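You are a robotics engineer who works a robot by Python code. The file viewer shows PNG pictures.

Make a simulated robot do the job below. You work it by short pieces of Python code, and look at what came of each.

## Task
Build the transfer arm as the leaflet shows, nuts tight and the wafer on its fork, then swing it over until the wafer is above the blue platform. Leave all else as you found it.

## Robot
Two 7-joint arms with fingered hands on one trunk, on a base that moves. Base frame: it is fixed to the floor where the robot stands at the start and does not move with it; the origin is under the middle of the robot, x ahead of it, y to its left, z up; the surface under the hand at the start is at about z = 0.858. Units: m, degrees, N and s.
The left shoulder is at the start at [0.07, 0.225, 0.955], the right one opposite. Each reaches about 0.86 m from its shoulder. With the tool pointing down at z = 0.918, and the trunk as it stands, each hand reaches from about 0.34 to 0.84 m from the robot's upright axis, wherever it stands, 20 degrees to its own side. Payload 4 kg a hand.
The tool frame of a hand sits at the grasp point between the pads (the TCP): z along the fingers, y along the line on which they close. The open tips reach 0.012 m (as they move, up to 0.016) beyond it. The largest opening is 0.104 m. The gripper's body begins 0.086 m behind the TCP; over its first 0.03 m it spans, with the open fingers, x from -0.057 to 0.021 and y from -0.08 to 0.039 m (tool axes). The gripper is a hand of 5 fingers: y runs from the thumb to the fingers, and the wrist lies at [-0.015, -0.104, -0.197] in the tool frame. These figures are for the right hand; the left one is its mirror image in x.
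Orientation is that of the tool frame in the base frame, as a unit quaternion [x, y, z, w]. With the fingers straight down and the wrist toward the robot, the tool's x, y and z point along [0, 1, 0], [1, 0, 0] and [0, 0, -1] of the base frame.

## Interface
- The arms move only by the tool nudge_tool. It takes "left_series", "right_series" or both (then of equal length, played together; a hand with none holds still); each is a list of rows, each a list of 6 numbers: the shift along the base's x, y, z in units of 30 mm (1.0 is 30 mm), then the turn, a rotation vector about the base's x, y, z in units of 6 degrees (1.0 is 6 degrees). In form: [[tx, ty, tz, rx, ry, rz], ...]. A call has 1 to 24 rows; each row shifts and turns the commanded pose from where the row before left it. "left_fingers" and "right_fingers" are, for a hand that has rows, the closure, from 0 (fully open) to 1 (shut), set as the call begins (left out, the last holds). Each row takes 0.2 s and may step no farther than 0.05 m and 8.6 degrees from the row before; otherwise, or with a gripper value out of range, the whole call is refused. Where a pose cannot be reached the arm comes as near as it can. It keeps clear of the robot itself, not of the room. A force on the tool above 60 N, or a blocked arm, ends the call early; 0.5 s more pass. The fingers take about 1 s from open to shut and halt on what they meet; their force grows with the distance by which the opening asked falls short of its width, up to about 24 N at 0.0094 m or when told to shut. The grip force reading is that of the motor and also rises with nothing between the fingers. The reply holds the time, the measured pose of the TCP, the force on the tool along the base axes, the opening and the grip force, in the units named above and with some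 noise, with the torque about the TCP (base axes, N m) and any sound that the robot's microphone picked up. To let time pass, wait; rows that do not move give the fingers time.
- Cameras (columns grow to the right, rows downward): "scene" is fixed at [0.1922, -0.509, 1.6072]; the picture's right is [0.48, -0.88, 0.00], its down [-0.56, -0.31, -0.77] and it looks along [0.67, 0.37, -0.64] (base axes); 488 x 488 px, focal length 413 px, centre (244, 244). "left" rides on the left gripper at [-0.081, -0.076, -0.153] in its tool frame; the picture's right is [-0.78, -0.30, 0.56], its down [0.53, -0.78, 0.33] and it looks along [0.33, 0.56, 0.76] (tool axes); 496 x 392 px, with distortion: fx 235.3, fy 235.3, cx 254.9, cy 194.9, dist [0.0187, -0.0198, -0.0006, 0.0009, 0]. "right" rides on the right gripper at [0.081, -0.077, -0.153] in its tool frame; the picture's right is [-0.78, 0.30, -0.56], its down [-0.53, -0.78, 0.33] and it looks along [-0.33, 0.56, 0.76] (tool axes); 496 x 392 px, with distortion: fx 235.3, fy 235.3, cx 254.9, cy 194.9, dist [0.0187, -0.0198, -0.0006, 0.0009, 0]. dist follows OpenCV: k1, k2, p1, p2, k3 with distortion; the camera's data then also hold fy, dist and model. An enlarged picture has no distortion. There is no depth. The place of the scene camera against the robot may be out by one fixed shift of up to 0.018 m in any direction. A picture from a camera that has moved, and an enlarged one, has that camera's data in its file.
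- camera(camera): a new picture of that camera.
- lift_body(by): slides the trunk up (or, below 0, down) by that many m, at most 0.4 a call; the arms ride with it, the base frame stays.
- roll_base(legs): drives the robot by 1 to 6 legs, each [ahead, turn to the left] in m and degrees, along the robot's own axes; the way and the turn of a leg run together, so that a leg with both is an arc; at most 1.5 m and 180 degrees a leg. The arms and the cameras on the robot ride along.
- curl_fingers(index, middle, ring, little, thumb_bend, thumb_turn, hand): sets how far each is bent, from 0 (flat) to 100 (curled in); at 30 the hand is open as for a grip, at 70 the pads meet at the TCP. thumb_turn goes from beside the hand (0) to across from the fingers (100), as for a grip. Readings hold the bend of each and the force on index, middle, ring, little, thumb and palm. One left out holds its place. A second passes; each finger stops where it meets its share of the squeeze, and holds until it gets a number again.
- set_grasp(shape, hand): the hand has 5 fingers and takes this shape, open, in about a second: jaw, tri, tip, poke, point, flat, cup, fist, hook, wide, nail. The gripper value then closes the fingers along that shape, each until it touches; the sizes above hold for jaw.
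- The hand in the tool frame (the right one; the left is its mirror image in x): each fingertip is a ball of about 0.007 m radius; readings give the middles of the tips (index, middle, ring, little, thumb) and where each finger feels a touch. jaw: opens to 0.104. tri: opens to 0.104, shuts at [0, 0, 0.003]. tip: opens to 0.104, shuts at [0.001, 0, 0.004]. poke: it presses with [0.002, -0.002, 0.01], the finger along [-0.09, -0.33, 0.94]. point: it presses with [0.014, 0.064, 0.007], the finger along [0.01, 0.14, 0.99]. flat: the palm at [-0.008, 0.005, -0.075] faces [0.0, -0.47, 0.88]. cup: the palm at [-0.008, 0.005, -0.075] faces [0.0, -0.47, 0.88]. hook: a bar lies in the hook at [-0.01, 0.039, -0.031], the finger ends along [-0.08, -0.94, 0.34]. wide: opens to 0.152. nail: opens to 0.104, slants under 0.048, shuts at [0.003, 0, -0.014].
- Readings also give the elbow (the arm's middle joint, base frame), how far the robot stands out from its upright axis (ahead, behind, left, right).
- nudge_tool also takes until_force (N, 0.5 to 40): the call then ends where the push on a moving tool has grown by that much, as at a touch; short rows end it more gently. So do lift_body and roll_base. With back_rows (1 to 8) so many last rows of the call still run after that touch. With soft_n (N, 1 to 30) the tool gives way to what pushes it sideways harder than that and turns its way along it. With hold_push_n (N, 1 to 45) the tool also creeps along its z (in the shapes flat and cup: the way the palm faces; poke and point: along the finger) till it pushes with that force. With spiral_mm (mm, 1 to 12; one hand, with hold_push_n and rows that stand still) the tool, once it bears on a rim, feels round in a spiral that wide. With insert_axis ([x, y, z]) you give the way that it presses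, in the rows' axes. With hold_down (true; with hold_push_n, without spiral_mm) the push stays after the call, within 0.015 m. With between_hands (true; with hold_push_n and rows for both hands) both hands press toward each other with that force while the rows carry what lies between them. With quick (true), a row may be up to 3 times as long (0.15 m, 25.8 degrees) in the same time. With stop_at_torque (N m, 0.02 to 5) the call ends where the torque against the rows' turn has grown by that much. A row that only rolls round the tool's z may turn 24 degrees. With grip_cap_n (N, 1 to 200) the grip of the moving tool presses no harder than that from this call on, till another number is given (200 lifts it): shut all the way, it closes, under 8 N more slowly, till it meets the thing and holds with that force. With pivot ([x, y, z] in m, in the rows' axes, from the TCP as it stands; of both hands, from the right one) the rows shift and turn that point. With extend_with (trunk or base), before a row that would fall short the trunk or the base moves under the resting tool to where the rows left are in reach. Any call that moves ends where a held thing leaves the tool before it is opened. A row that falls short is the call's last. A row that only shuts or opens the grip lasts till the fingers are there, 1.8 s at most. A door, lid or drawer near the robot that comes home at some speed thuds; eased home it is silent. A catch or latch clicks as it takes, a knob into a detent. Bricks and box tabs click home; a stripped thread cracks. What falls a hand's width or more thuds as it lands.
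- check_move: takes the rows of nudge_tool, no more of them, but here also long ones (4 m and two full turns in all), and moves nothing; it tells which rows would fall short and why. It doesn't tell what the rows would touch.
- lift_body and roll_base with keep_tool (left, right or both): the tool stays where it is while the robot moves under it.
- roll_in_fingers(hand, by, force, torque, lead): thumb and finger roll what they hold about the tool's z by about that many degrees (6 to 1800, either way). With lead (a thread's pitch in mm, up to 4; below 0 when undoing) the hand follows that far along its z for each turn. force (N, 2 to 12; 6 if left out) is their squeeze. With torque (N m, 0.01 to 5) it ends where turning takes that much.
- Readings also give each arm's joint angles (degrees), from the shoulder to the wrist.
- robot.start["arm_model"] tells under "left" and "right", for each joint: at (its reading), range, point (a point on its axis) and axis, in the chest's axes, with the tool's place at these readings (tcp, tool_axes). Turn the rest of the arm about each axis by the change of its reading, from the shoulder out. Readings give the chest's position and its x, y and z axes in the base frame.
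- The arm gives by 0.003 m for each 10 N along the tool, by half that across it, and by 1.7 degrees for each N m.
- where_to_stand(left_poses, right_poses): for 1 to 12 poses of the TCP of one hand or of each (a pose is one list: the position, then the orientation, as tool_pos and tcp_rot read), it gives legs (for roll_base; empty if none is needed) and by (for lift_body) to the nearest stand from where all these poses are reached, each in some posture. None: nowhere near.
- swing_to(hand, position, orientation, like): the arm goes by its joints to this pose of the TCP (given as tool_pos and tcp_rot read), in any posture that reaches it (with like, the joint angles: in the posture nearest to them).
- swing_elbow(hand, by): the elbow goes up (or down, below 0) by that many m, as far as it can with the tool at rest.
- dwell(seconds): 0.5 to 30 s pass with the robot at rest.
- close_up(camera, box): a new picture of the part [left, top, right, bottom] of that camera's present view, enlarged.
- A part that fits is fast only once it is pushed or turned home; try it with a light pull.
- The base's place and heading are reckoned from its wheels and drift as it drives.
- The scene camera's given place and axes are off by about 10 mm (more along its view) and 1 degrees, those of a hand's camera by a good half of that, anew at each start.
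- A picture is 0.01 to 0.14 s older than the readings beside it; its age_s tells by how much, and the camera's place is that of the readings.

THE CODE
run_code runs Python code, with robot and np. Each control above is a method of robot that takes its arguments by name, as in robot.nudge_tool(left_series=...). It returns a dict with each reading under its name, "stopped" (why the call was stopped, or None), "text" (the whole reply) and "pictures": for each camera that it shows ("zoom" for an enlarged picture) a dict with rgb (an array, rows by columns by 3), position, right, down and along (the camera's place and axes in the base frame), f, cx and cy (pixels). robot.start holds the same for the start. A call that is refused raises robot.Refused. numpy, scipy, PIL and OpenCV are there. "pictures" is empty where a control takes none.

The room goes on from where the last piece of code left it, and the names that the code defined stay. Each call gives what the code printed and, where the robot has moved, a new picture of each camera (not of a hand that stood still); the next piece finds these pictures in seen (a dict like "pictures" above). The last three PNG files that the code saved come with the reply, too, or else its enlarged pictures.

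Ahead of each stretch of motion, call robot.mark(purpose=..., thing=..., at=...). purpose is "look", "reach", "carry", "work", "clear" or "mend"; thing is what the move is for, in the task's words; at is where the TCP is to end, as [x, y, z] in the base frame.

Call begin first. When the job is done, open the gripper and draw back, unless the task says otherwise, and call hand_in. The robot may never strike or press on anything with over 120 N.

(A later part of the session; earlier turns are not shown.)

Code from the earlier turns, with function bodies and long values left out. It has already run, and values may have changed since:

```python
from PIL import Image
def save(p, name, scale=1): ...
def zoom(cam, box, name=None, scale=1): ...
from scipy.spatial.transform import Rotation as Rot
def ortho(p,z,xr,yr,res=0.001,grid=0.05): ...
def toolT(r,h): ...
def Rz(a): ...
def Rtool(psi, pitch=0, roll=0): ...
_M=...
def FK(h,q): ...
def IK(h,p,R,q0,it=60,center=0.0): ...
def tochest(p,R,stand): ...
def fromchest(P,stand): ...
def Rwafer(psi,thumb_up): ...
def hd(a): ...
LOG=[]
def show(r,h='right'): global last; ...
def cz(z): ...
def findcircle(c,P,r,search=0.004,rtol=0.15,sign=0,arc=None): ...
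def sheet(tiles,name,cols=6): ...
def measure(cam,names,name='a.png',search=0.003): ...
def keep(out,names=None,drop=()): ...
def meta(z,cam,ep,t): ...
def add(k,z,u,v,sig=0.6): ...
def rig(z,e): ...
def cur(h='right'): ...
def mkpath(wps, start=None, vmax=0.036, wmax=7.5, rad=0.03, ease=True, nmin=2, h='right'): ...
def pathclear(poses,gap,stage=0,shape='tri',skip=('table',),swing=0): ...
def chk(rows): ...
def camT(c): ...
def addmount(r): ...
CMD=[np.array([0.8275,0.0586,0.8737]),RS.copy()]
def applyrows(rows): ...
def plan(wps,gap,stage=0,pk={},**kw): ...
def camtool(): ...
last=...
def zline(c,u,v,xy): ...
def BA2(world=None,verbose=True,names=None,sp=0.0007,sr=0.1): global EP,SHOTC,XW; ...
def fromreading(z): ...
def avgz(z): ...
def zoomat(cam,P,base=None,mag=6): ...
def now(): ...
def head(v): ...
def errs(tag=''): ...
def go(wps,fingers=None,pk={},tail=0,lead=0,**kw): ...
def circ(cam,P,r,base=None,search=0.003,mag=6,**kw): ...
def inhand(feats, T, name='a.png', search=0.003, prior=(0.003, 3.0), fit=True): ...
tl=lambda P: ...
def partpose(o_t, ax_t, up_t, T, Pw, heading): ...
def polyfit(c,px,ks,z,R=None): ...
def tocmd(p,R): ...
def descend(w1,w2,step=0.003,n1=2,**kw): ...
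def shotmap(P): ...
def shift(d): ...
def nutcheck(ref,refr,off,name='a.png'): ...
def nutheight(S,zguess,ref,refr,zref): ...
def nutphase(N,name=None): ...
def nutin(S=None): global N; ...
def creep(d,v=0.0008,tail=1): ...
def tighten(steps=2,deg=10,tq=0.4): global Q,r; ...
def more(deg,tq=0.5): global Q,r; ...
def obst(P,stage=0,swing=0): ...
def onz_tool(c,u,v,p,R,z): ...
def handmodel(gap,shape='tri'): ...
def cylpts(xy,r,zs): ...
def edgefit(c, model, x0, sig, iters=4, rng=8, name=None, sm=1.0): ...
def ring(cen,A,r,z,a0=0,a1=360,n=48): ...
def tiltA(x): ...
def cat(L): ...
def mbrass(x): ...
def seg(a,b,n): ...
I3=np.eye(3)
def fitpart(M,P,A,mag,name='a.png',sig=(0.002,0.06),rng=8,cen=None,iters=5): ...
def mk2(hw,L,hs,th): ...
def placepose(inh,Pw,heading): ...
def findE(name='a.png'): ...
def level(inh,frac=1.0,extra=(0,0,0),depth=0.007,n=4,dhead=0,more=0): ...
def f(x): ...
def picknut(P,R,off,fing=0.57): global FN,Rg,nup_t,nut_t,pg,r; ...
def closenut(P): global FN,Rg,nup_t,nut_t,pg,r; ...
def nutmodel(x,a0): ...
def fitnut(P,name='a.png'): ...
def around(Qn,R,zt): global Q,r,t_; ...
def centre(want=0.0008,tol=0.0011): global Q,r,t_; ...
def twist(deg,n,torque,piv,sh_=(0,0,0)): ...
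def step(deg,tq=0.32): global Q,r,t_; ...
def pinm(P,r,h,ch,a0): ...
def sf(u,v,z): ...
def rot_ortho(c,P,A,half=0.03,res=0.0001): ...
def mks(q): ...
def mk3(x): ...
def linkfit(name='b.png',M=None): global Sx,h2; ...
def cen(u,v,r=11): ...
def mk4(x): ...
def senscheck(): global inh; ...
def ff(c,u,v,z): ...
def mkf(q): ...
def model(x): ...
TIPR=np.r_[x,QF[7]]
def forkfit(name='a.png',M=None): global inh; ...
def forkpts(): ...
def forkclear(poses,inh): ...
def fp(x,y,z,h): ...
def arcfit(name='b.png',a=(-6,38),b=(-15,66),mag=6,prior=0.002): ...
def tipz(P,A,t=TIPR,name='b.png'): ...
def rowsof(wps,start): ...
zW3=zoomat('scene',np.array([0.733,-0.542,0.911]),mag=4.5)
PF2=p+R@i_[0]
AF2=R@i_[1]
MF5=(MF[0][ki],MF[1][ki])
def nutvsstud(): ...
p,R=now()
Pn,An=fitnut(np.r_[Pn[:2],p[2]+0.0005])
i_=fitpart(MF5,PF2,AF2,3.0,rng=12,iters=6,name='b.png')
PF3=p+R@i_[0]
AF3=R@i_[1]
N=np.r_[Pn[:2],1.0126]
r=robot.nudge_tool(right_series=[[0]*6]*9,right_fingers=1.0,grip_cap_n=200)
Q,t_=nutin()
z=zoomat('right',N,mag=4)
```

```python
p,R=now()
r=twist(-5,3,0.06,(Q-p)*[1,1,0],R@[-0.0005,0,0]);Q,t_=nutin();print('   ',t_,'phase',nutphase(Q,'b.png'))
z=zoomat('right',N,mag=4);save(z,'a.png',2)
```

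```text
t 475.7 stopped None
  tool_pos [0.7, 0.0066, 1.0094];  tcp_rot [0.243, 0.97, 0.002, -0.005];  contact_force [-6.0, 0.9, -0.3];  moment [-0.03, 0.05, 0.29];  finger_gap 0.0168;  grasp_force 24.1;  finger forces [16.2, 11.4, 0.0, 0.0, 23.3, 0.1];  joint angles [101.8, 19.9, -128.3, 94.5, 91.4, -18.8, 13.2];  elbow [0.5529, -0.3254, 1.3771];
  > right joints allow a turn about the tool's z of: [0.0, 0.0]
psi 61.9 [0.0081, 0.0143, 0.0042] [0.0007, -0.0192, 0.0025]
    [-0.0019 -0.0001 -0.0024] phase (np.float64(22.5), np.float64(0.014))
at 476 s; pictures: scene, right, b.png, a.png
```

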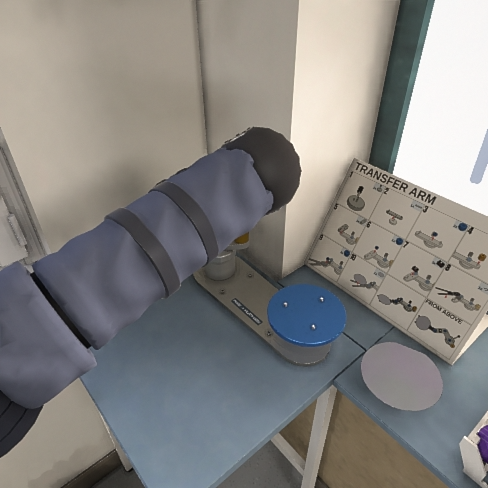

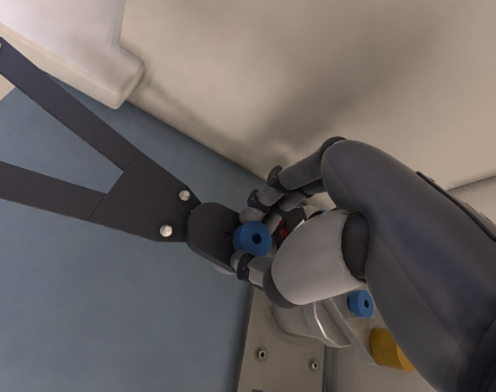

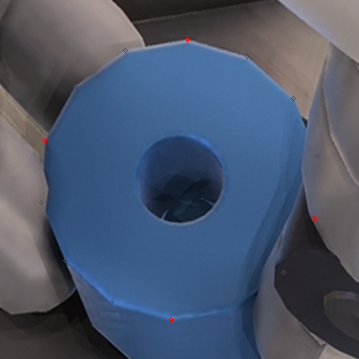

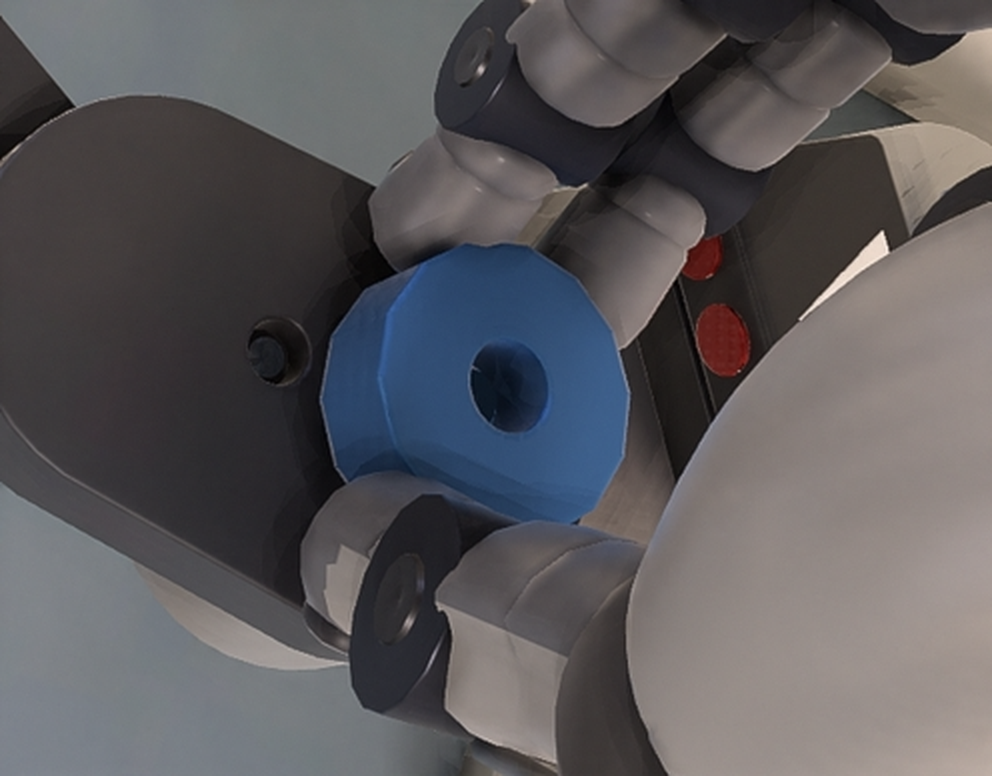

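```python
p,R=now()
rows=[np.r_[np.array([-0.0,0,0])/3/0.03,0,0,-6/3/6].tolist()]*3
print(chk(rows))
r=twist(-6,3,0.06,(Q-p)*[1,1,0],R@[-0.0008,0,0]);Q,t_=nutin();print('   ',t_,'phase',nutphase(Q,'b.png'))
z=zoomat('right',N,mag=4);save(z,'a.png',2)
```

```text
every row is in reach
right fingertips at the last pose, as now bent (base frame): [[0.706, 0.021, 1.006], [0.721, 0.013, 1.007], [0.723, -0.013, 1.076], [0.732, -0.02, 1.081], [0.693, -0.01, 1.007]]
t 476.6 stopped None
  tool_pos [0.6998, 0.0078, 1.0091];  tcp_rot [0.293, 0.956, 0.0, -0.002];  contact_force [-7.2, 0.5, 0.6];  moment [0.05, 0.02, 0.27];  finger_gap 0.0167;  grasp_force 23.9;  finger forces [14.9, 11.1, 0.0, 0.0, 25.5, 0.0];  joint angles [101.5, 20.7, -125.9, 96.9, 76.8, -22.9, 31.6];  elbow [0.5518, -0.3308, 1.3716];
  > right joints allow a turn about the tool's z of: [170.0, 0.0]
psi 55.9 [0.0081, 0.0143, 0.0042] [-0.0009, -0.0196, 0.0036]
    [-0.0024 -0.0005 -0.0029] phase (np.float64(21.5), np.float64(0.014))
at 477 s; pictures: scene, right, b.png, a.png
```

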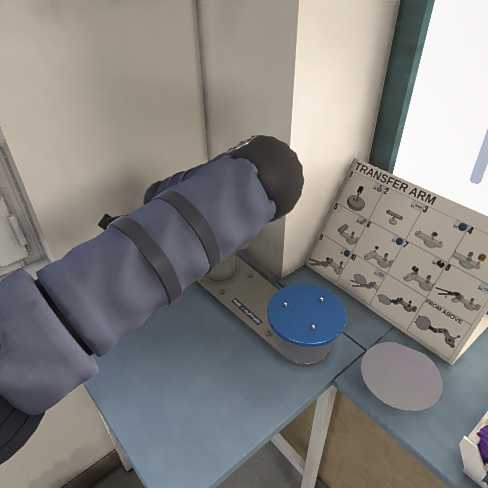

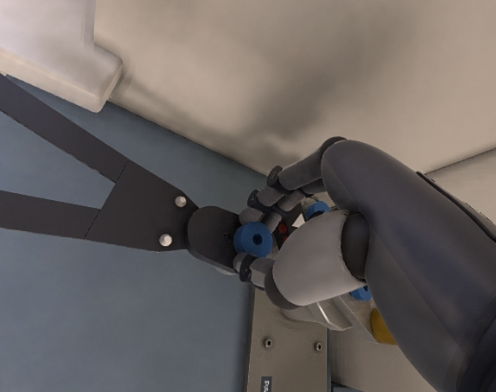

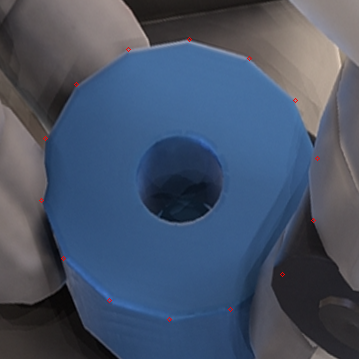

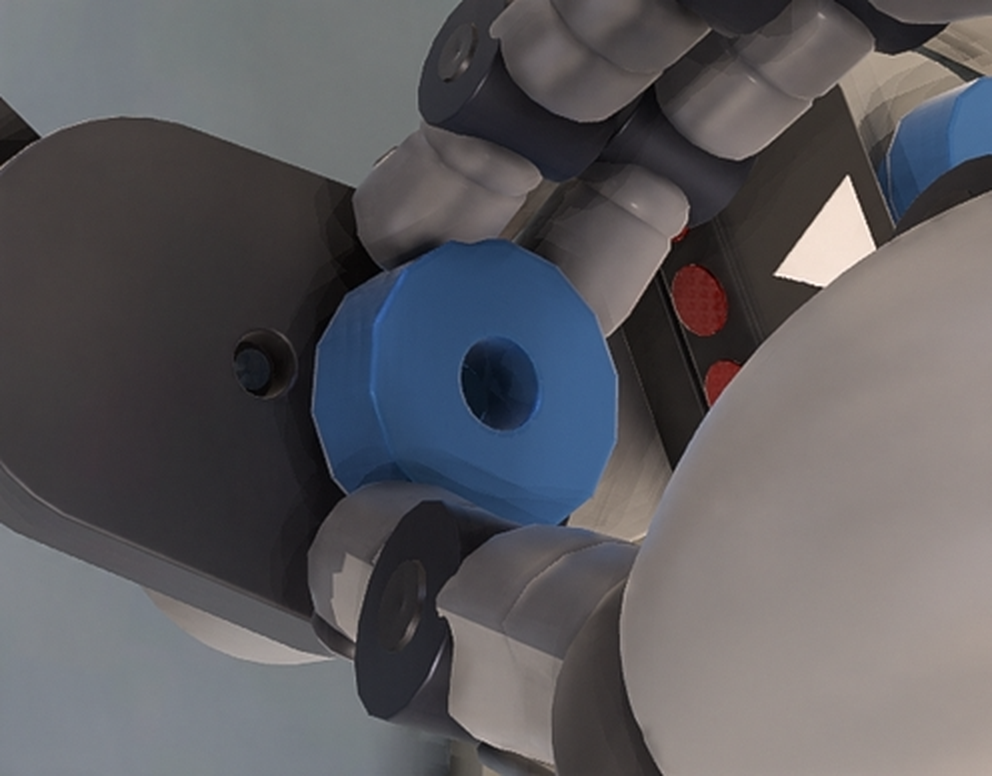

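```python
for l in LOG:
    if l.get('right_moment') and abs(l['right_moment'][2])>0.11:
        p_,R_=toolT(l,'right');F=R_.T@np.array(l['right_contact_force'])
        print(l['time_s'],l['right_shape'],'psi %.0f'%head(R_[:,1]),'Mz',l['right_moment'][2],'Ftool',F.round(1),'thumb x',l['right_fingertips'][4][0],l['right_finger forces'][:2],l['right_finger forces'][4],(l['stopped'] or '')[:60])
```

```text
168.2 tip psi -62 Mz 0.15 Ftool [-2.1 -1.9  0.6] thumb x -0.003 [20.9, 0.0] 23.4 
198.5 tri psi 6 Mz 0.12 Ftool [ 0.9 -0.5  0. ] thumb x -0.004 [13.6, 11.7] 23.8 
199.9 tri psi -4 Mz 0.3 Ftool [ 3.8 -0.4 -0.2] thumb x -0.0018 [15.7, 12.3] 21.6 
201.2 tri psi -11 Mz 0.31 Ftool [ 3.6 -0.9 -0.1] thumb x -0.0013 [15.1, 11.9] 23.5 
344.8 tri psi 50 Mz 0.22 Ftool [ 3.9  0.5 -0.7] thumb x -0.0031 [16.2, 11.2] 22.6 
346.1 tri psi 38 Mz 0.29 Ftool [ 1.  -0.3 -0.6] thumb x -0.0009 [16.3, 10.4] 24.0 
347.0 tri psi 33 Mz 0.35 Ftool [ 1.5  2.9 -1. ] thumb x -0.001 [16.8, 11.0] 22.7 
348.1 tri psi 26 Mz 0.35 Ftool [ 2.9 -0.2  0.3] thumb x -0.0013 [17.6, 10.1] 24.1 
349.0 tri psi 21 Mz 0.3 Ftool [-4.1  0.5  1.6] thumb x 0.0022 [16.0, 9.8] 25.5 
471.9 tri psi 89 Mz 0.2 Ftool [ 3.9 -0.7 -0.1] thumb x -0.0044 [15.2, 11.0] 24.3 
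473.2 tri psi 78 Mz 0.24 Ftool [ 2.3 -1.8  0.6] thumb x -0.0029 [16.0, 9.1] 24.8 
474.6 tri psi 67 Mz 0.3 Ftool [ 3.4 -1.4  0.6] thumb x 0.0017 [15.5, 10.8] 22.2 
475.7 tri psi 62 Mz 0.29 Ftool [ 5.7 -2.   0.4] thumb x 0.0007 [16.2, 11.4] 23.3 
476.6 tri psi 56 Mz 0.27 Ftool [ 6.2 -3.6 -0.6] thumb x -0.0009 [14.9, 11.1] 25.5
at 477 s; pictures: none, as the robot has not moved
```

```python
r=robot.nudge_tool(right_series=[[0]*6]*2,right_fingers=0.60);show(r);CMD[:]=now()
Q,t_=nutin();print(Q,t_,nutphase(Q,'b.png'))
print(centre(want=0.0012,tol=0.0008))
z=zoomat('right',N,mag=4);save(z,'a.png',2)
```

```text
t 479.5 stopped None
  tool_pos [0.6993, 0.0077, 1.0089];  tcp_rot [0.287, 0.958, 0.002, -0.003];  contact_force [0.1, -0.8, -0.4];  moment [0.01, -0.03, -0.01];  finger_gap 0.0416;  grasp_force 0.1;  finger forces [0.0, 0.1, 0.0, 0.0, 0.0, 0.0];  joint angles [101.4, 21.0, -125.8, 97.1, 77.6, -22.5, 30.2];  elbow [0.5484, -0.3301, 1.3697];
  > right joints allow a turn about the tool's z of: [0.0, 0.0]
[0.7028 0.005  1.0126] [-0.0033 -0.0003 -0.0031] (np.float64(23.5), np.float64(0.0141))
t 480.8 stopped None
  tool_pos [0.71, 0.004, 1.0098];  tcp_rot [0.299, 0.954, -0.001, 0.0];  contact_force [-0.5, -0.1, -0.7];  moment [0.01, 0.05, 0.0];  finger_gap 0.0417;  grasp_force 0.1;  finger forces [0.0, 0.0, 0.0, 0.0, 0.1, 0.0];  joint angles [101.4, 21.0, -125.7, 96.1, 77.5, -23.3, 30.8];  elbow [0.5484, -0.3301, 1.3697];
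  > right joints allow a turn about the tool's z of: [0.0, 0.0]
  now [0.7096 0.0034 1.0108] now-cmd mm [ 6.3 -1.9  1.3] deg [-0.45 -0.17 -1.51]
nut in tool [ 0.0061 -0.0019 -0.0018]
t 482.1 stopped None
  tool_pos [0.7057, 0.0055, 1.01];  tcp_rot [0.299, 0.954, -0.001, 0.0];  contact_force [-0.1, 0.4, -0.4];  moment [-0.01, -0.01, 0.0];  finger_gap 0.0417;  grasp_force 0.1;  finger forces [0.1, 0.0, 0.0, 0.0, 0.1, 0.0];  joint angles [101.3, 21.1, -125.5, 96.9, 75.8, -23.6, 32.5];  elbow [0.5491, -0.3302, 1.37];
  > right joints allow a turn about the tool's z of: [0.0, 0.0]
  now [0.7057 0.0048 1.0103] now-cmd mm [ 6.1 -2.   0.8] deg [-0.41 -0.2  -1.45]
nut in tool [ 0.0024 -0.0004 -0.0023]
False
at 482 s; pictures: scene, right, b.png, a.png
```

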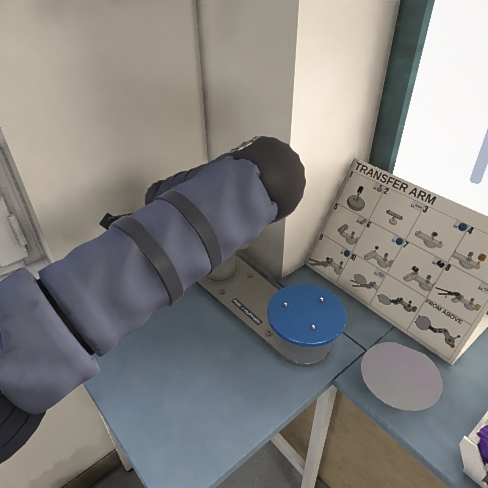

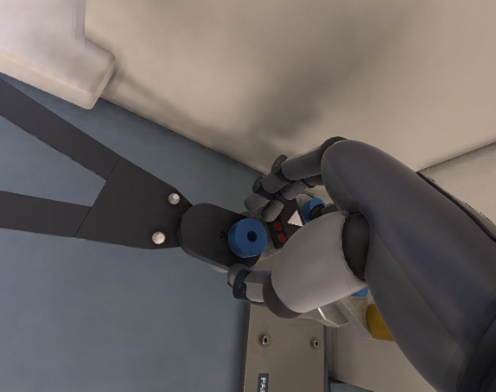

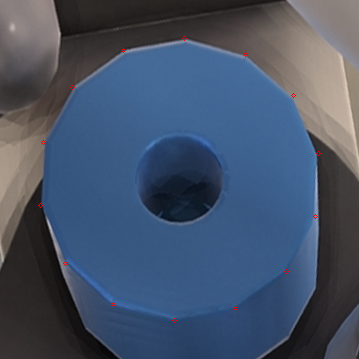

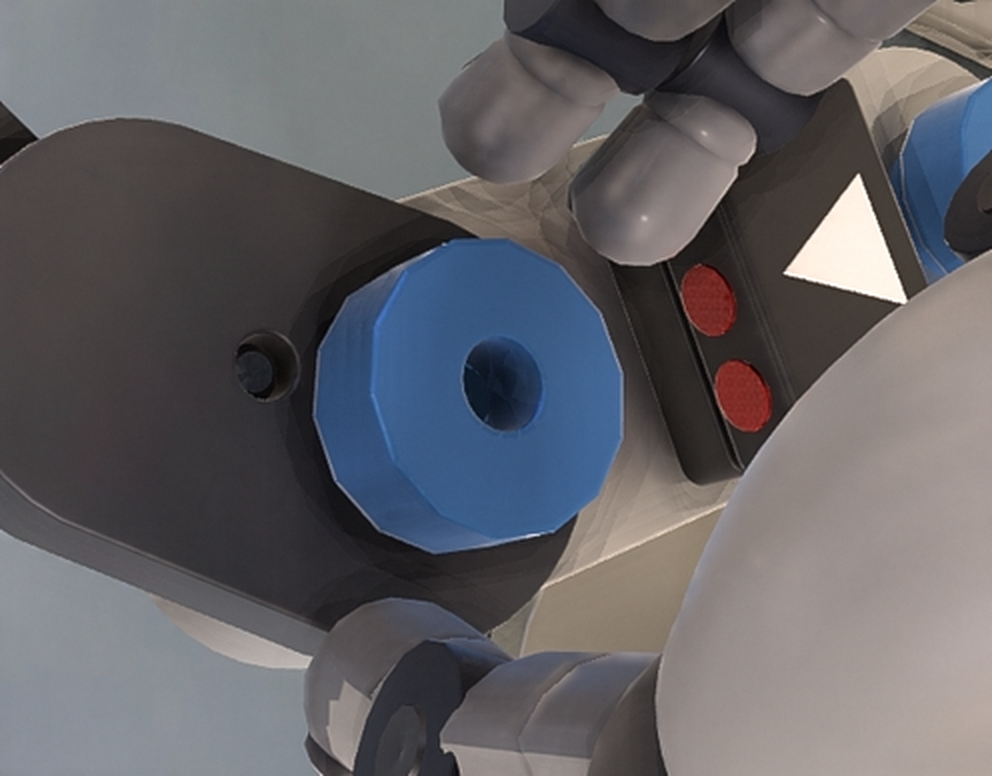

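```python
CMD[:]=now()
r=robot.nudge_tool(right_series=[[0]*6]*9,right_fingers=1.0,grip_cap_n=200);show(r);print(r['right_fingertips'])
Q,t_=nutin();print(t_,'phase',nutphase(Q,'b.png'))
for d in (11,7):
    p,R=now()
    r=twist(-d,max(3,int(d/2.2)),max(0.06,0.37-max(last['right_moment'][2],0)),(Q-p)*[1,1,0]);Q,t_=nutin();print('   ',t_,'phase',nutphase(Q,'b.png'))
    if r['stopped'] or r['right_moment'][2]>0.325 or abs(t_[0])>0.003: break
z=zoomat('right',N,mag=4);save(z,'a.png',2)
```

```text
t 484.9 stopped None
  tool_pos [0.7039, 0.0056, 1.0101];  tcp_rot [0.299, 0.954, -0.001, -0.001];  contact_force [0.9, -1.0, 0.4];  moment [0.02, -0.01, -0.04];  finger_gap 0.0173;  grasp_force 23.9;  finger forces [11.5, 9.6, 0.0, 0.0, 21.7, 0.0];  joint angles [101.2, 21.1, -125.5, 97.0, 75.5, -23.6, 32.8];  elbow [0.5469, -0.3309, 1.3716];
  > right joints allow a turn about the tool's z of: [0.0, 0.0]
[[0.0091, 0.0157, 0.0039], [-0.0098, 0.0136, 0.0027], [-0.0253, -0.0046, -0.0665], [-0.036, -0.0051, -0.07], [-0.0006, -0.0184, 0.0031]]
[ 0.0017 -0.0002 -0.0026] phase (np.float64(23.0), np.float64(0.014))
t 486.4 stopped None
  tool_pos [0.7036, 0.0061, 1.0103];  tcp_rot [0.389, 0.921, -0.001, 0.0];  contact_force [-3.3, 0.6, -2.6];  moment [0.03, -0.04, 0.09];  finger_gap 0.0168;  grasp_force 24.3;  finger forces [13.6, 8.6, 0.1, 0.0, 23.4, 0.1];  joint angles [99.0, 22.0, -121.8, 100.2, 59.4, -32.6, 55.2];  elbow [0.5497, -0.3355, 1.3563];
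  > right joints allow a turn about the tool's z of: [160.0, -10.0]
psi 44.2 [0.0085, 0.0154, 0.004] [-0.0045, -0.0193, 0.0015]
    [ 0.001  -0.0006 -0.0023] phase (np.float64(23.0), np.float64(0.014))
t 487.3 stopped None
  tool_pos [0.7038, 0.0035, 1.0084];  tcp_rot [0.443, 0.897, 0.001, -0.002];  contact_force [-1.6, -1.0, 0.4];  moment [0.01, 0.0, 0.15];  finger_gap 0.0164;  grasp_force 24.3;  finger forces [14.0, 7.7, 0.1, 0.0, 22.8, 0.0];  joint angles [97.3, 22.2, -119.3, 101.5, 54.1, -38.7, 64.4];  elbow [0.549, -0.3364, 1.3476];
  > right joints allow a turn about the tool's z of: [150.0, -20.0]
psi 37.4 [0.0089, 0.0153, 0.0038] [-0.0041, -0.0174, 0.0024]
    [ 0.0028 -0.0013 -0.0033] phase (np.float64(22.5), np.float64(0.0139))
at 487 s; pictures: scene, right, b.png, a.png
```

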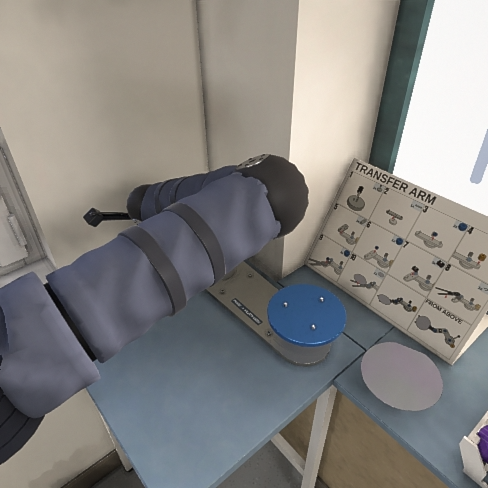

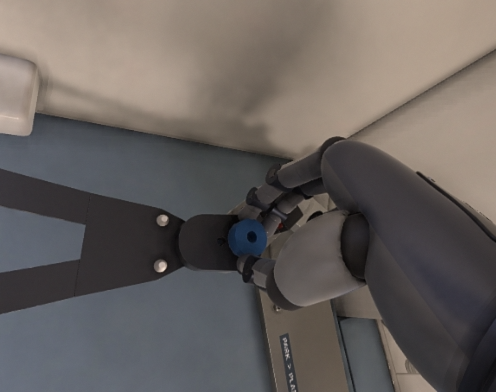

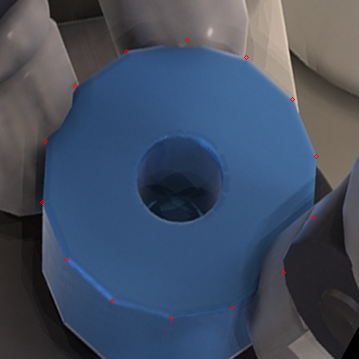

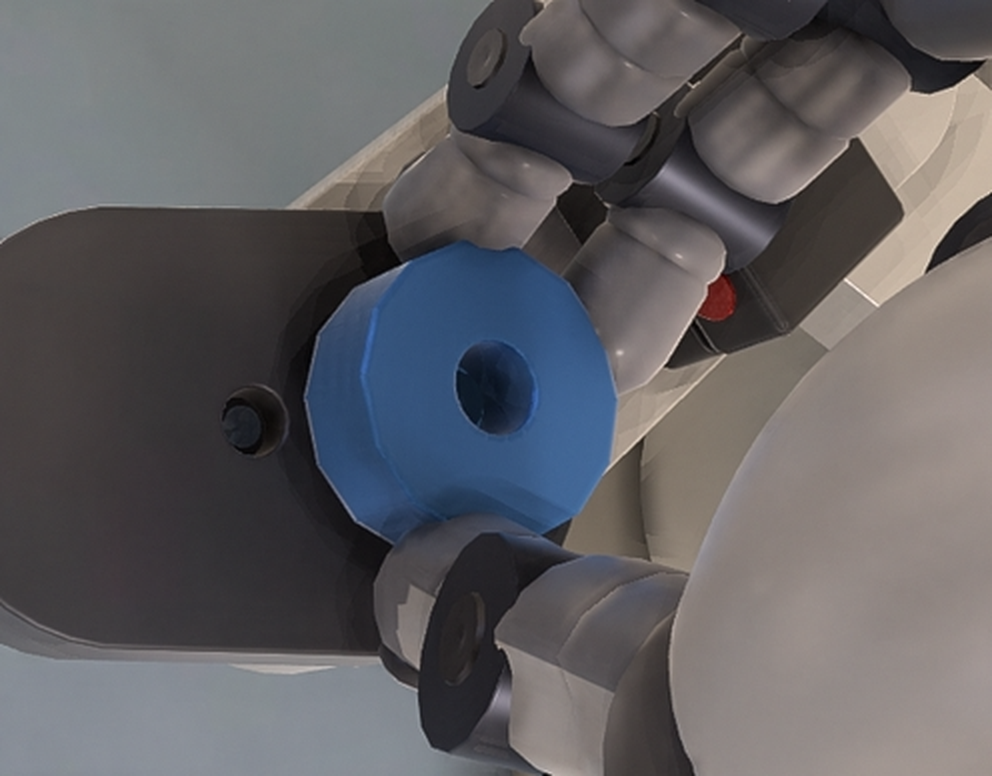

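```python
for d in (9,6,5):
    p,R=now()
    r=twist(-d,max(3,int(d/2.2)),max(0.06,0.37-max(last['right_moment'][2],0)),(Q-p)*[1,1,0],R@[np.clip((t_[0]-0.0005)*0.7,-0.001,0.0018),0,0]);Q,t_=nutin();print('   ',t_,'phase',nutphase(Q,'b.png'))
    if r['stopped'] or r['right_moment'][2]>0.325 or abs(t_[0])>0.003: break
z=zoomat('right',N,mag=4);save(z,'a.png',2)
```

```text
t 488.6 stopped None
  tool_pos [0.7035, 0.0031, 1.0084];  tcp_rot [0.511, 0.859, 0.0, -0.003];  contact_force [0.9, -3.3, -0.2];  moment [0.03, -0.01, 0.35];  finger_gap 0.0152;  grasp_force 23.8;  finger forces [16.4, 8.0, 0.1, 0.0, 26.0, 0.0];  joint angles [95.5, 21.5, -116.9, 102.7, 50.0, -46.8, 74.5];  elbow [0.5484, -0.3322, 1.3398];
  > right joints allow a turn about the tool's z of: [140.0, -20.0]
psi 28.6 [0.0089, 0.0153, 0.0038] [-0.005, -0.0172, 0.0026]
    [ 0.0034 -0.0013 -0.0037] phase (np.float64(22.0), np.float64(0.0139))
at 489 s; pictures: scene, right, b.png, a.png
```

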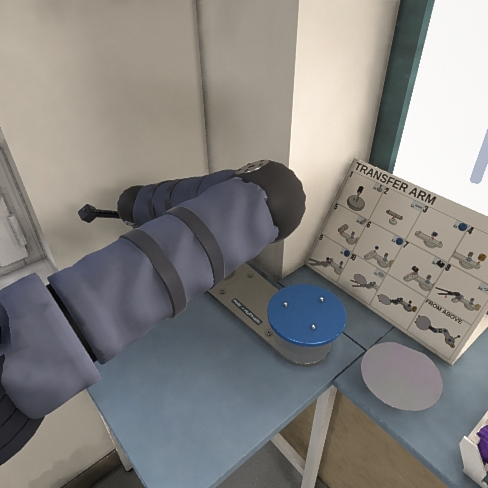

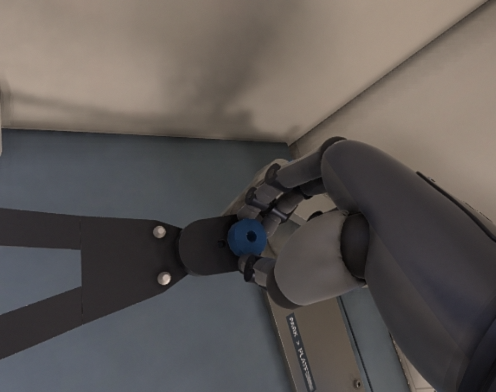

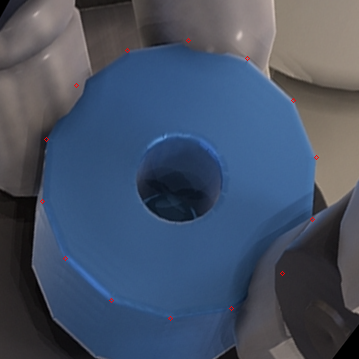

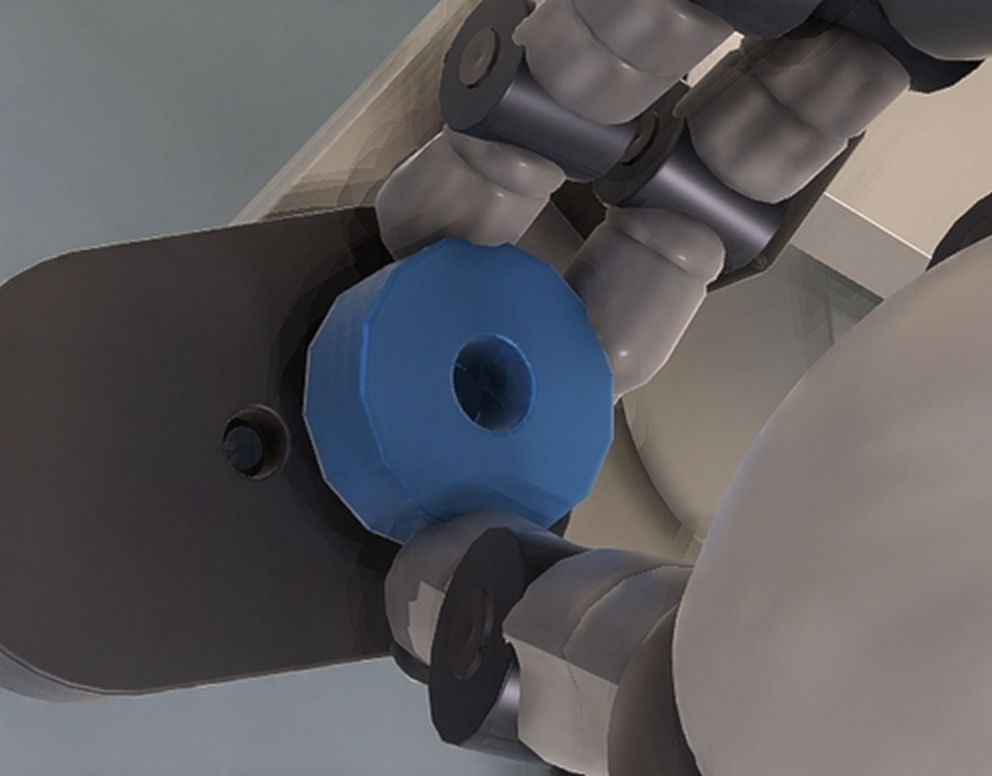

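```python
s=robot.camera(camera='scene')['pictures']['scene'];s['cam']='scene'
zc=zoom('scene',[330,310,488,468]);zc['cam']='scene';save(zc,'a.png',2)
zc2=zoom('scene',[400,400,488,488]);zc2['cam']='scene';save(zc2,'b.png',2)
Image.fromarray(ortho(cz(s),0.858,(0.45,1.0),(-0.8,-0.2),res=0.0007)).save('c.png')
```

```text
at 489 s; pictures: a.png, b.png, c.png
```

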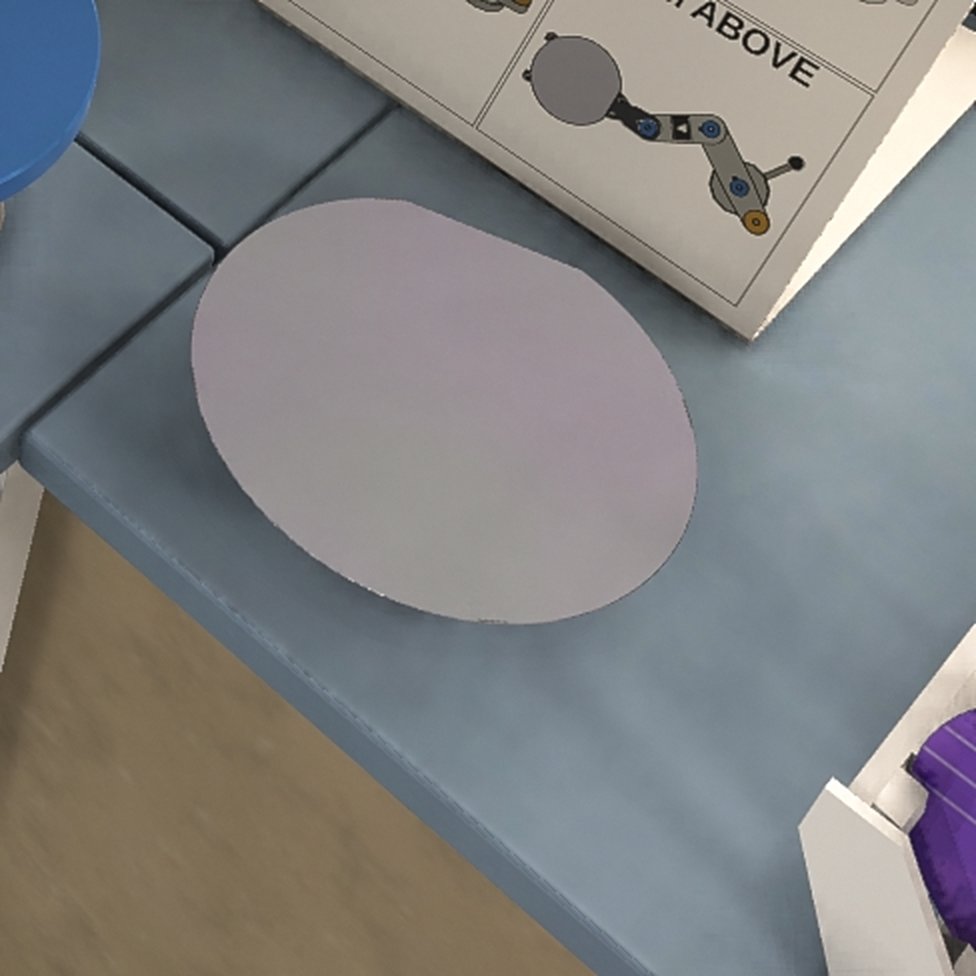

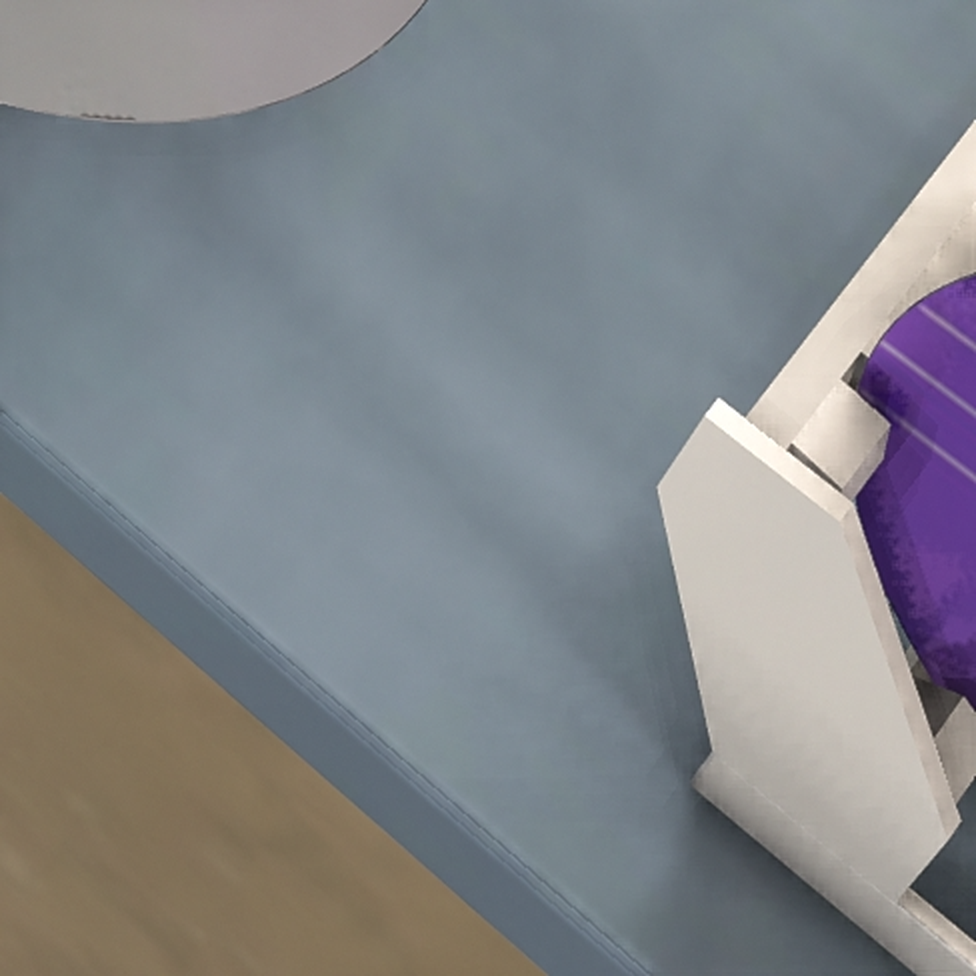

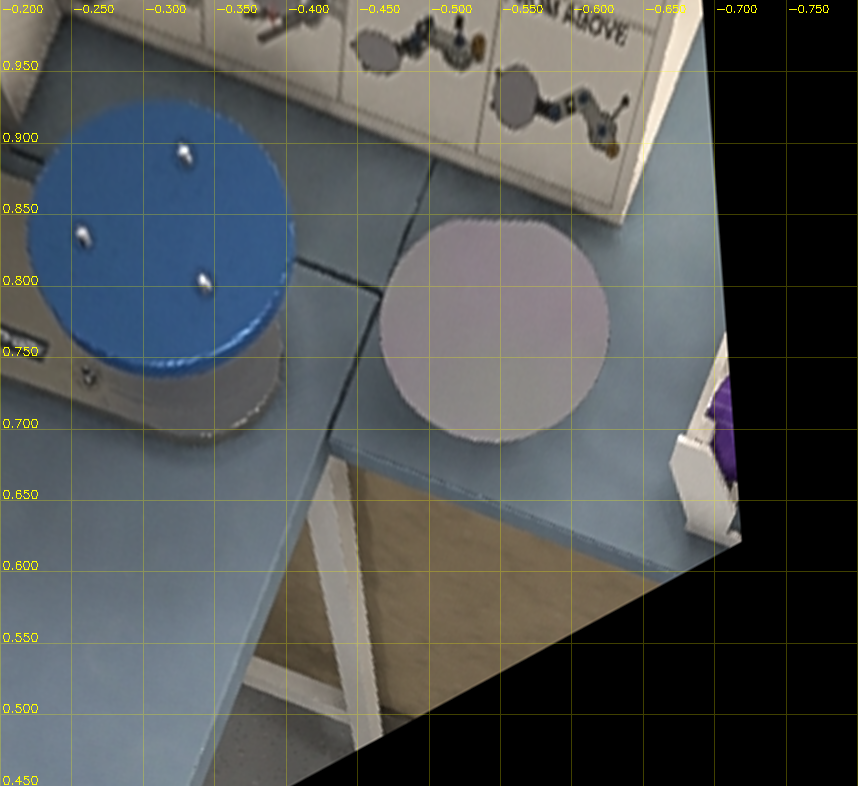

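```python
def mkw(R=0.075,fl=0.0575,a0=30,a1=330,n=90):
    d=np.sqrt(R*R-fl*fl/4)
    # +x is the flat's outward normal
    return cat([ring(np.zeros(3),I3,R,0,a0,a1,n),seg([d,-fl/2+0.003,0],[d,fl/2-0.003,0],20)])
c=cz(zW3)
def model(x):
    B=Rz(np.degrees(x[2]));M=mkw(x[3],x[4]);return np.r_[x[:2],0.911]+M[0]@B.T,M[1]@B.T
x,sd,e=edgefit(c,model,[0.733,-0.542,np.radians(-1),0.075,0.0575],[.005,.005,.05,.002,.003],iters=6,rng=14,name='a.png');print(x,np.degrees(x[2]),e)
WC=np.r_[x[:2],0.911];hw=np.degrees(x[2])
FC=np.array([0.7029,0.0055,0.9865])+0.133*hd(154.5)
rng_=_M['right'][5]
def sols(p,R,stand,n=40,seed=0):
    g=np.random.default_rng(seed);pc,Rc=tochest(p,R,stand);out=[]
    for i in range(n):
        q,e,pts=IK('right',pc,Rc,rng_[:,0]+g.random(7)*(rng_[:,1]-rng_[:,0]),center=0.3,it=90)
        if e<1e-3 and not any(np.abs(q-o[0]).max()<12 for o in out): out.append((q,np.minimum(q-rng_[:,0],rng_[:,1]-q).min(),fromchest(pts[3],stand)))
    return sorted(out,key=lambda o:-o[1])
stand=(0.17,0,0,1.324)
for nm,p,R in [('pick',WC-0.06*hd(hw),Rwafer(hw,True)),('place',FC-0.06*hd(-25.5),Rwafer(-25.5,True))]:
    print(nm,p)
    for o in sols(p,R,stand)[:5]: print('   ',o[0].round(),'margin %.0f'%o[1],o[2].round(2))
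qq=lambda R:Rot.from_matrix(R).as_quat().round(4).tolist()
print(robot.where_to_stand(right_poses=[(WC-0.06*hd(hw)).tolist()+qq(Rwafer(hw,True)),(FC-0.06*hd(-25.5)).tolist()+qq(Rwafer(-25.5,True))])['text'])
```

```text
code164:2: RuntimeWarning: invalid value encountered in sqrt
  d=np.sqrt(R*R-fl*fl/4)
[ 0.7303 -0.543  -0.0203  0.0745  0.0557] -1.1621141683759488 0.3176664032165684
pick [ 0.6703 -0.5417  0.911 ]
    [ -5.  75. -38.  88. -46. -10. -55.] margin 56 [ 0.25 -0.54  1.23]
    [-13.  71. -25.  88. -22.  -7. -85.] margin 53 [ 0.23 -0.53  1.21]
    [ -20.   46.    9.   88. -117.   23.  -17.] margin 46 [ 0.18 -0.47  1.11]
    [ -16.   35.   20.   88. -119.   35.  -30.] margin 45 [ 0.18 -0.42  1.06]
    [ -2.  76. -43.  88. 130.  11. 130.] margin 34 [ 0.25 -0.54  1.23]
place [0.5287 0.0886 0.9865]
    [  -5.  -22.  -66.   88.  -68.  -98. -104.] margin 1 [ 0.22 -0.09  1.03]
legs: [[0.0, 15.0]]
by: 0.0
at 489 s; pictures: scene, a.png
```

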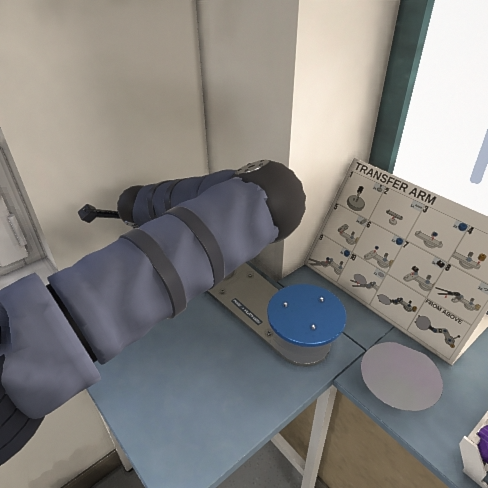

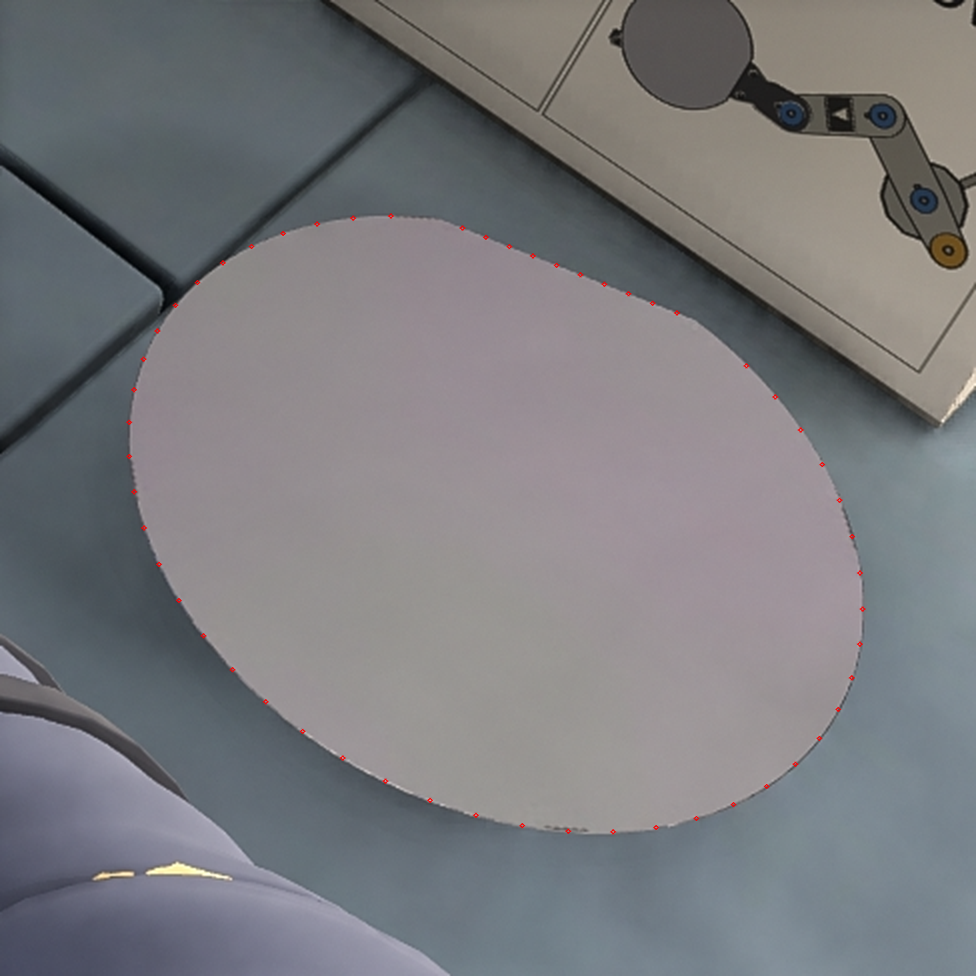

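```python
WC=np.array([0.7335,-0.543,0.908])
qpick=np.array([20,60,-70,88,-20,-20,-60.])
def track(poses,stand,q0):
    q=q0.copy();out=[]
    for p,R in poses:
        pc,Rc=tochest(p,R,stand);q,e,pts=IK('right',pc,Rc,q,center=0.3,it=50);out.append((q.copy(),e,np.minimum(q-rng_[:,0],rng_[:,1]-q).min(),fromchest(pts[3],stand)))
    return out
for yo in (0,15):
  for bx,bh in [(0.17,0),(0.1,0),(0.03,0),(0.1,12),(0.05,15)]:
    for cz_ in (1.15,1.32):
        stand=(bx,0,bh,cz_)
        a=(WC-0.06*hd(hw),Rwafer(hw+yo,True));b_=(FC-0.06*hd(-25.5),Rwafer(-25.5+yo,True))
        _,poses=mkpath([(a[0]+[-0.1,0,0.13],a[1]),(b_[0]+[0,0,0.05],b_[1]),b_],a,vmax=0.08,wmax=15,ease=False)
        o=track([a]+poses,stand,qpick)
        print(yo,stand,'pick',o[0][0].round(),'%.0f'%o[0][2],'place',o[-1][0].round(),'%.0f'%o[-1][2],'err %.3f'%max(x[1] for x in o),o[-1][3].round(2))
```

```text
0 (0.17, 0, 0, 1.15) pick [ 20. 102. -57. 109.  -1. -10. -82.] 35 place [ 109.  -23. -107.  103.   79. -110.  -26.] 0 err 0.208 [ 0.52 -0.08  1.24]
0 (0.17, 0, 0, 1.32) pick [  7.  78. -53.  88. -54. -12. -44.] 56 place [  -5.  -22.  -66.   89.  -68.  -98. -104.] 1 err 0.024 [ 0.22 -0.08  1.02]
0 (0.1, 0, 0, 1.15) pick [  49.   89.  -73.   98.   52.  -17. -141.] 31 place [ 108.  -23. -110.   96.   73. -104.  -36.] 0 err 0.054 [ 0.45 -0.08  1.24]
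0 (0.1, 0, 0, 1.32) pick [ 28.  70. -67.  77. -28.  -6. -69.] 67 place [  10.  -21.  -64.   83.  -54. -100. -102.] 2 err 0.000 [ 0.23 -0.09  1.03]
0 (0.03, 0, 0, 1.15) pick [  79.   77. -101.   85.   64.  -17. -150.] 22 place [ 103.  -20. -111.   88.   65. -101.  -48.] 3 err 0.000 [ 0.4  -0.1   1.21]
0 (0.03, 0, 0, 1.32) pick [ 47.  61. -83.  62. -16.  -1. -77.] 60 place [  27.  -19.  -67.   73.  -36. -101.  -95.] 4 err 0.000 [ 0.25 -0.1   1.05]
0 (0.1, 0, 12, 1.15) pick [ 31. 107. -74. 102. -35.  -8. -41.] 40 place [ 114.  -16. -116.  105.   82. -100.  -26.] 7 err 0.134 [ 0.47 -0.04  1.27]
0 (0.1, 0, 12, 1.32) pick [ -1.  83. -53.  81. -71. -18. -14.] 63 place [   5.  -17.  -53.   91.  -61. -101. -105.] 6 err 0.006 [ 0.23 -0.09  1.01]
0 (0.05, 0, 15, 1.15) pick [ 29. 104. -70.  95. -24.  -5. -51.] 43 place [ 112.   -9. -119.  103.   77.  -99.  -32.] 14 err 0.069 [ 0.45 -0.05  1.26]
0 (0.05, 0, 15, 1.32) pick [ -1.  79. -46.  73. -78. -12.  -7.] 65 place [  12.  -14.  -48.   89.  -55. -101. -104.] 9 err 0.000 [ 0.23 -0.09  1.01]
15 (0.17, 0, 0, 1.15) pick [ 44. 100. -76.  99. -21.  12. -75.] 45 place [ 113.  -23. -107.  114.   71. -103.  -30.] 0 err 0.306 [ 0.52 -0.08  1.26]
15 (0.17, 0, 0, 1.32) pick [-16.  63.  -9.  78. -52.  20. -73.] 50 place [  -6.  -13.  -68.  100.  -62.  -91. -115.] 10 err 0.163 [ 0.21 -0.13  1.  ]
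15 (0.1, 0, 0, 1.15) pick [ 43.  88. -66.  89. -53.  18. -45.] 55 place [ -66.  147.   72.  131.   72. -113.   -2.] 0 err 0.417 [ 0.43 -0.39  1.26]
15 (0.1, 0, 0, 1.32) pick [ 13.  64. -38.  66. -42.  20. -76.] 64 place [  75.  -18. -123.   95. -146.  103.  136.] 5 err 0.171 [ 0.47 -0.11  1.23]
15 (0.03, 0, 0, 1.15) pick [ 68.  77. -88.  75. -54.  23. -44.] 59 place [ 106.  -13. -112.  101. -123.   94.  129.] 10 err 0.000 [ 0.41 -0.13  1.23]
15 (0.03, 0, 0, 1.32) pick [ 36.  57. -58.  48. -36.  24. -80.] 46 place [ -66.  147.   54.  125.   51. -115.   11.] 0 err 0.541 [ 0.37 -0.39  1.43]
15 (0.1, 0, 12, 1.15) pick [  71.  106. -102.   92.  -22.   16.  -73.] 41 place [ 115.  -12. -116.  117.   71.  -97.  -30.] 11 err 0.189 [ 0.48 -0.06  1.28]
15 (0.1, 0, 12, 1.32) pick [-23.  50.  20.  70. -73.  33. -65.] 43 place [  78.   -9. -124.  103. -141.  106.  147.] 9 err 0.240 [ 0.51 -0.07  1.24]
15 (0.05, 0, 15, 1.15) pick [ 63. 102. -96.  84. -14.  17. -77.] 45 place [ 113.   -3. -119.  115.   66.  -96.  -36.] 19 err 0.097 [ 0.46 -0.08  1.27]
15 (0.05, 0, 15, 1.32) pick [-17.  55.  12.  61. -63.  31. -70.] 49 place [  80.   -2. -124.  101. -142.  102.  143.] 13 err 0.141 [ 0.48 -0.09  1.25]
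at 489 s; pictures: none, as the robot has not moved
```

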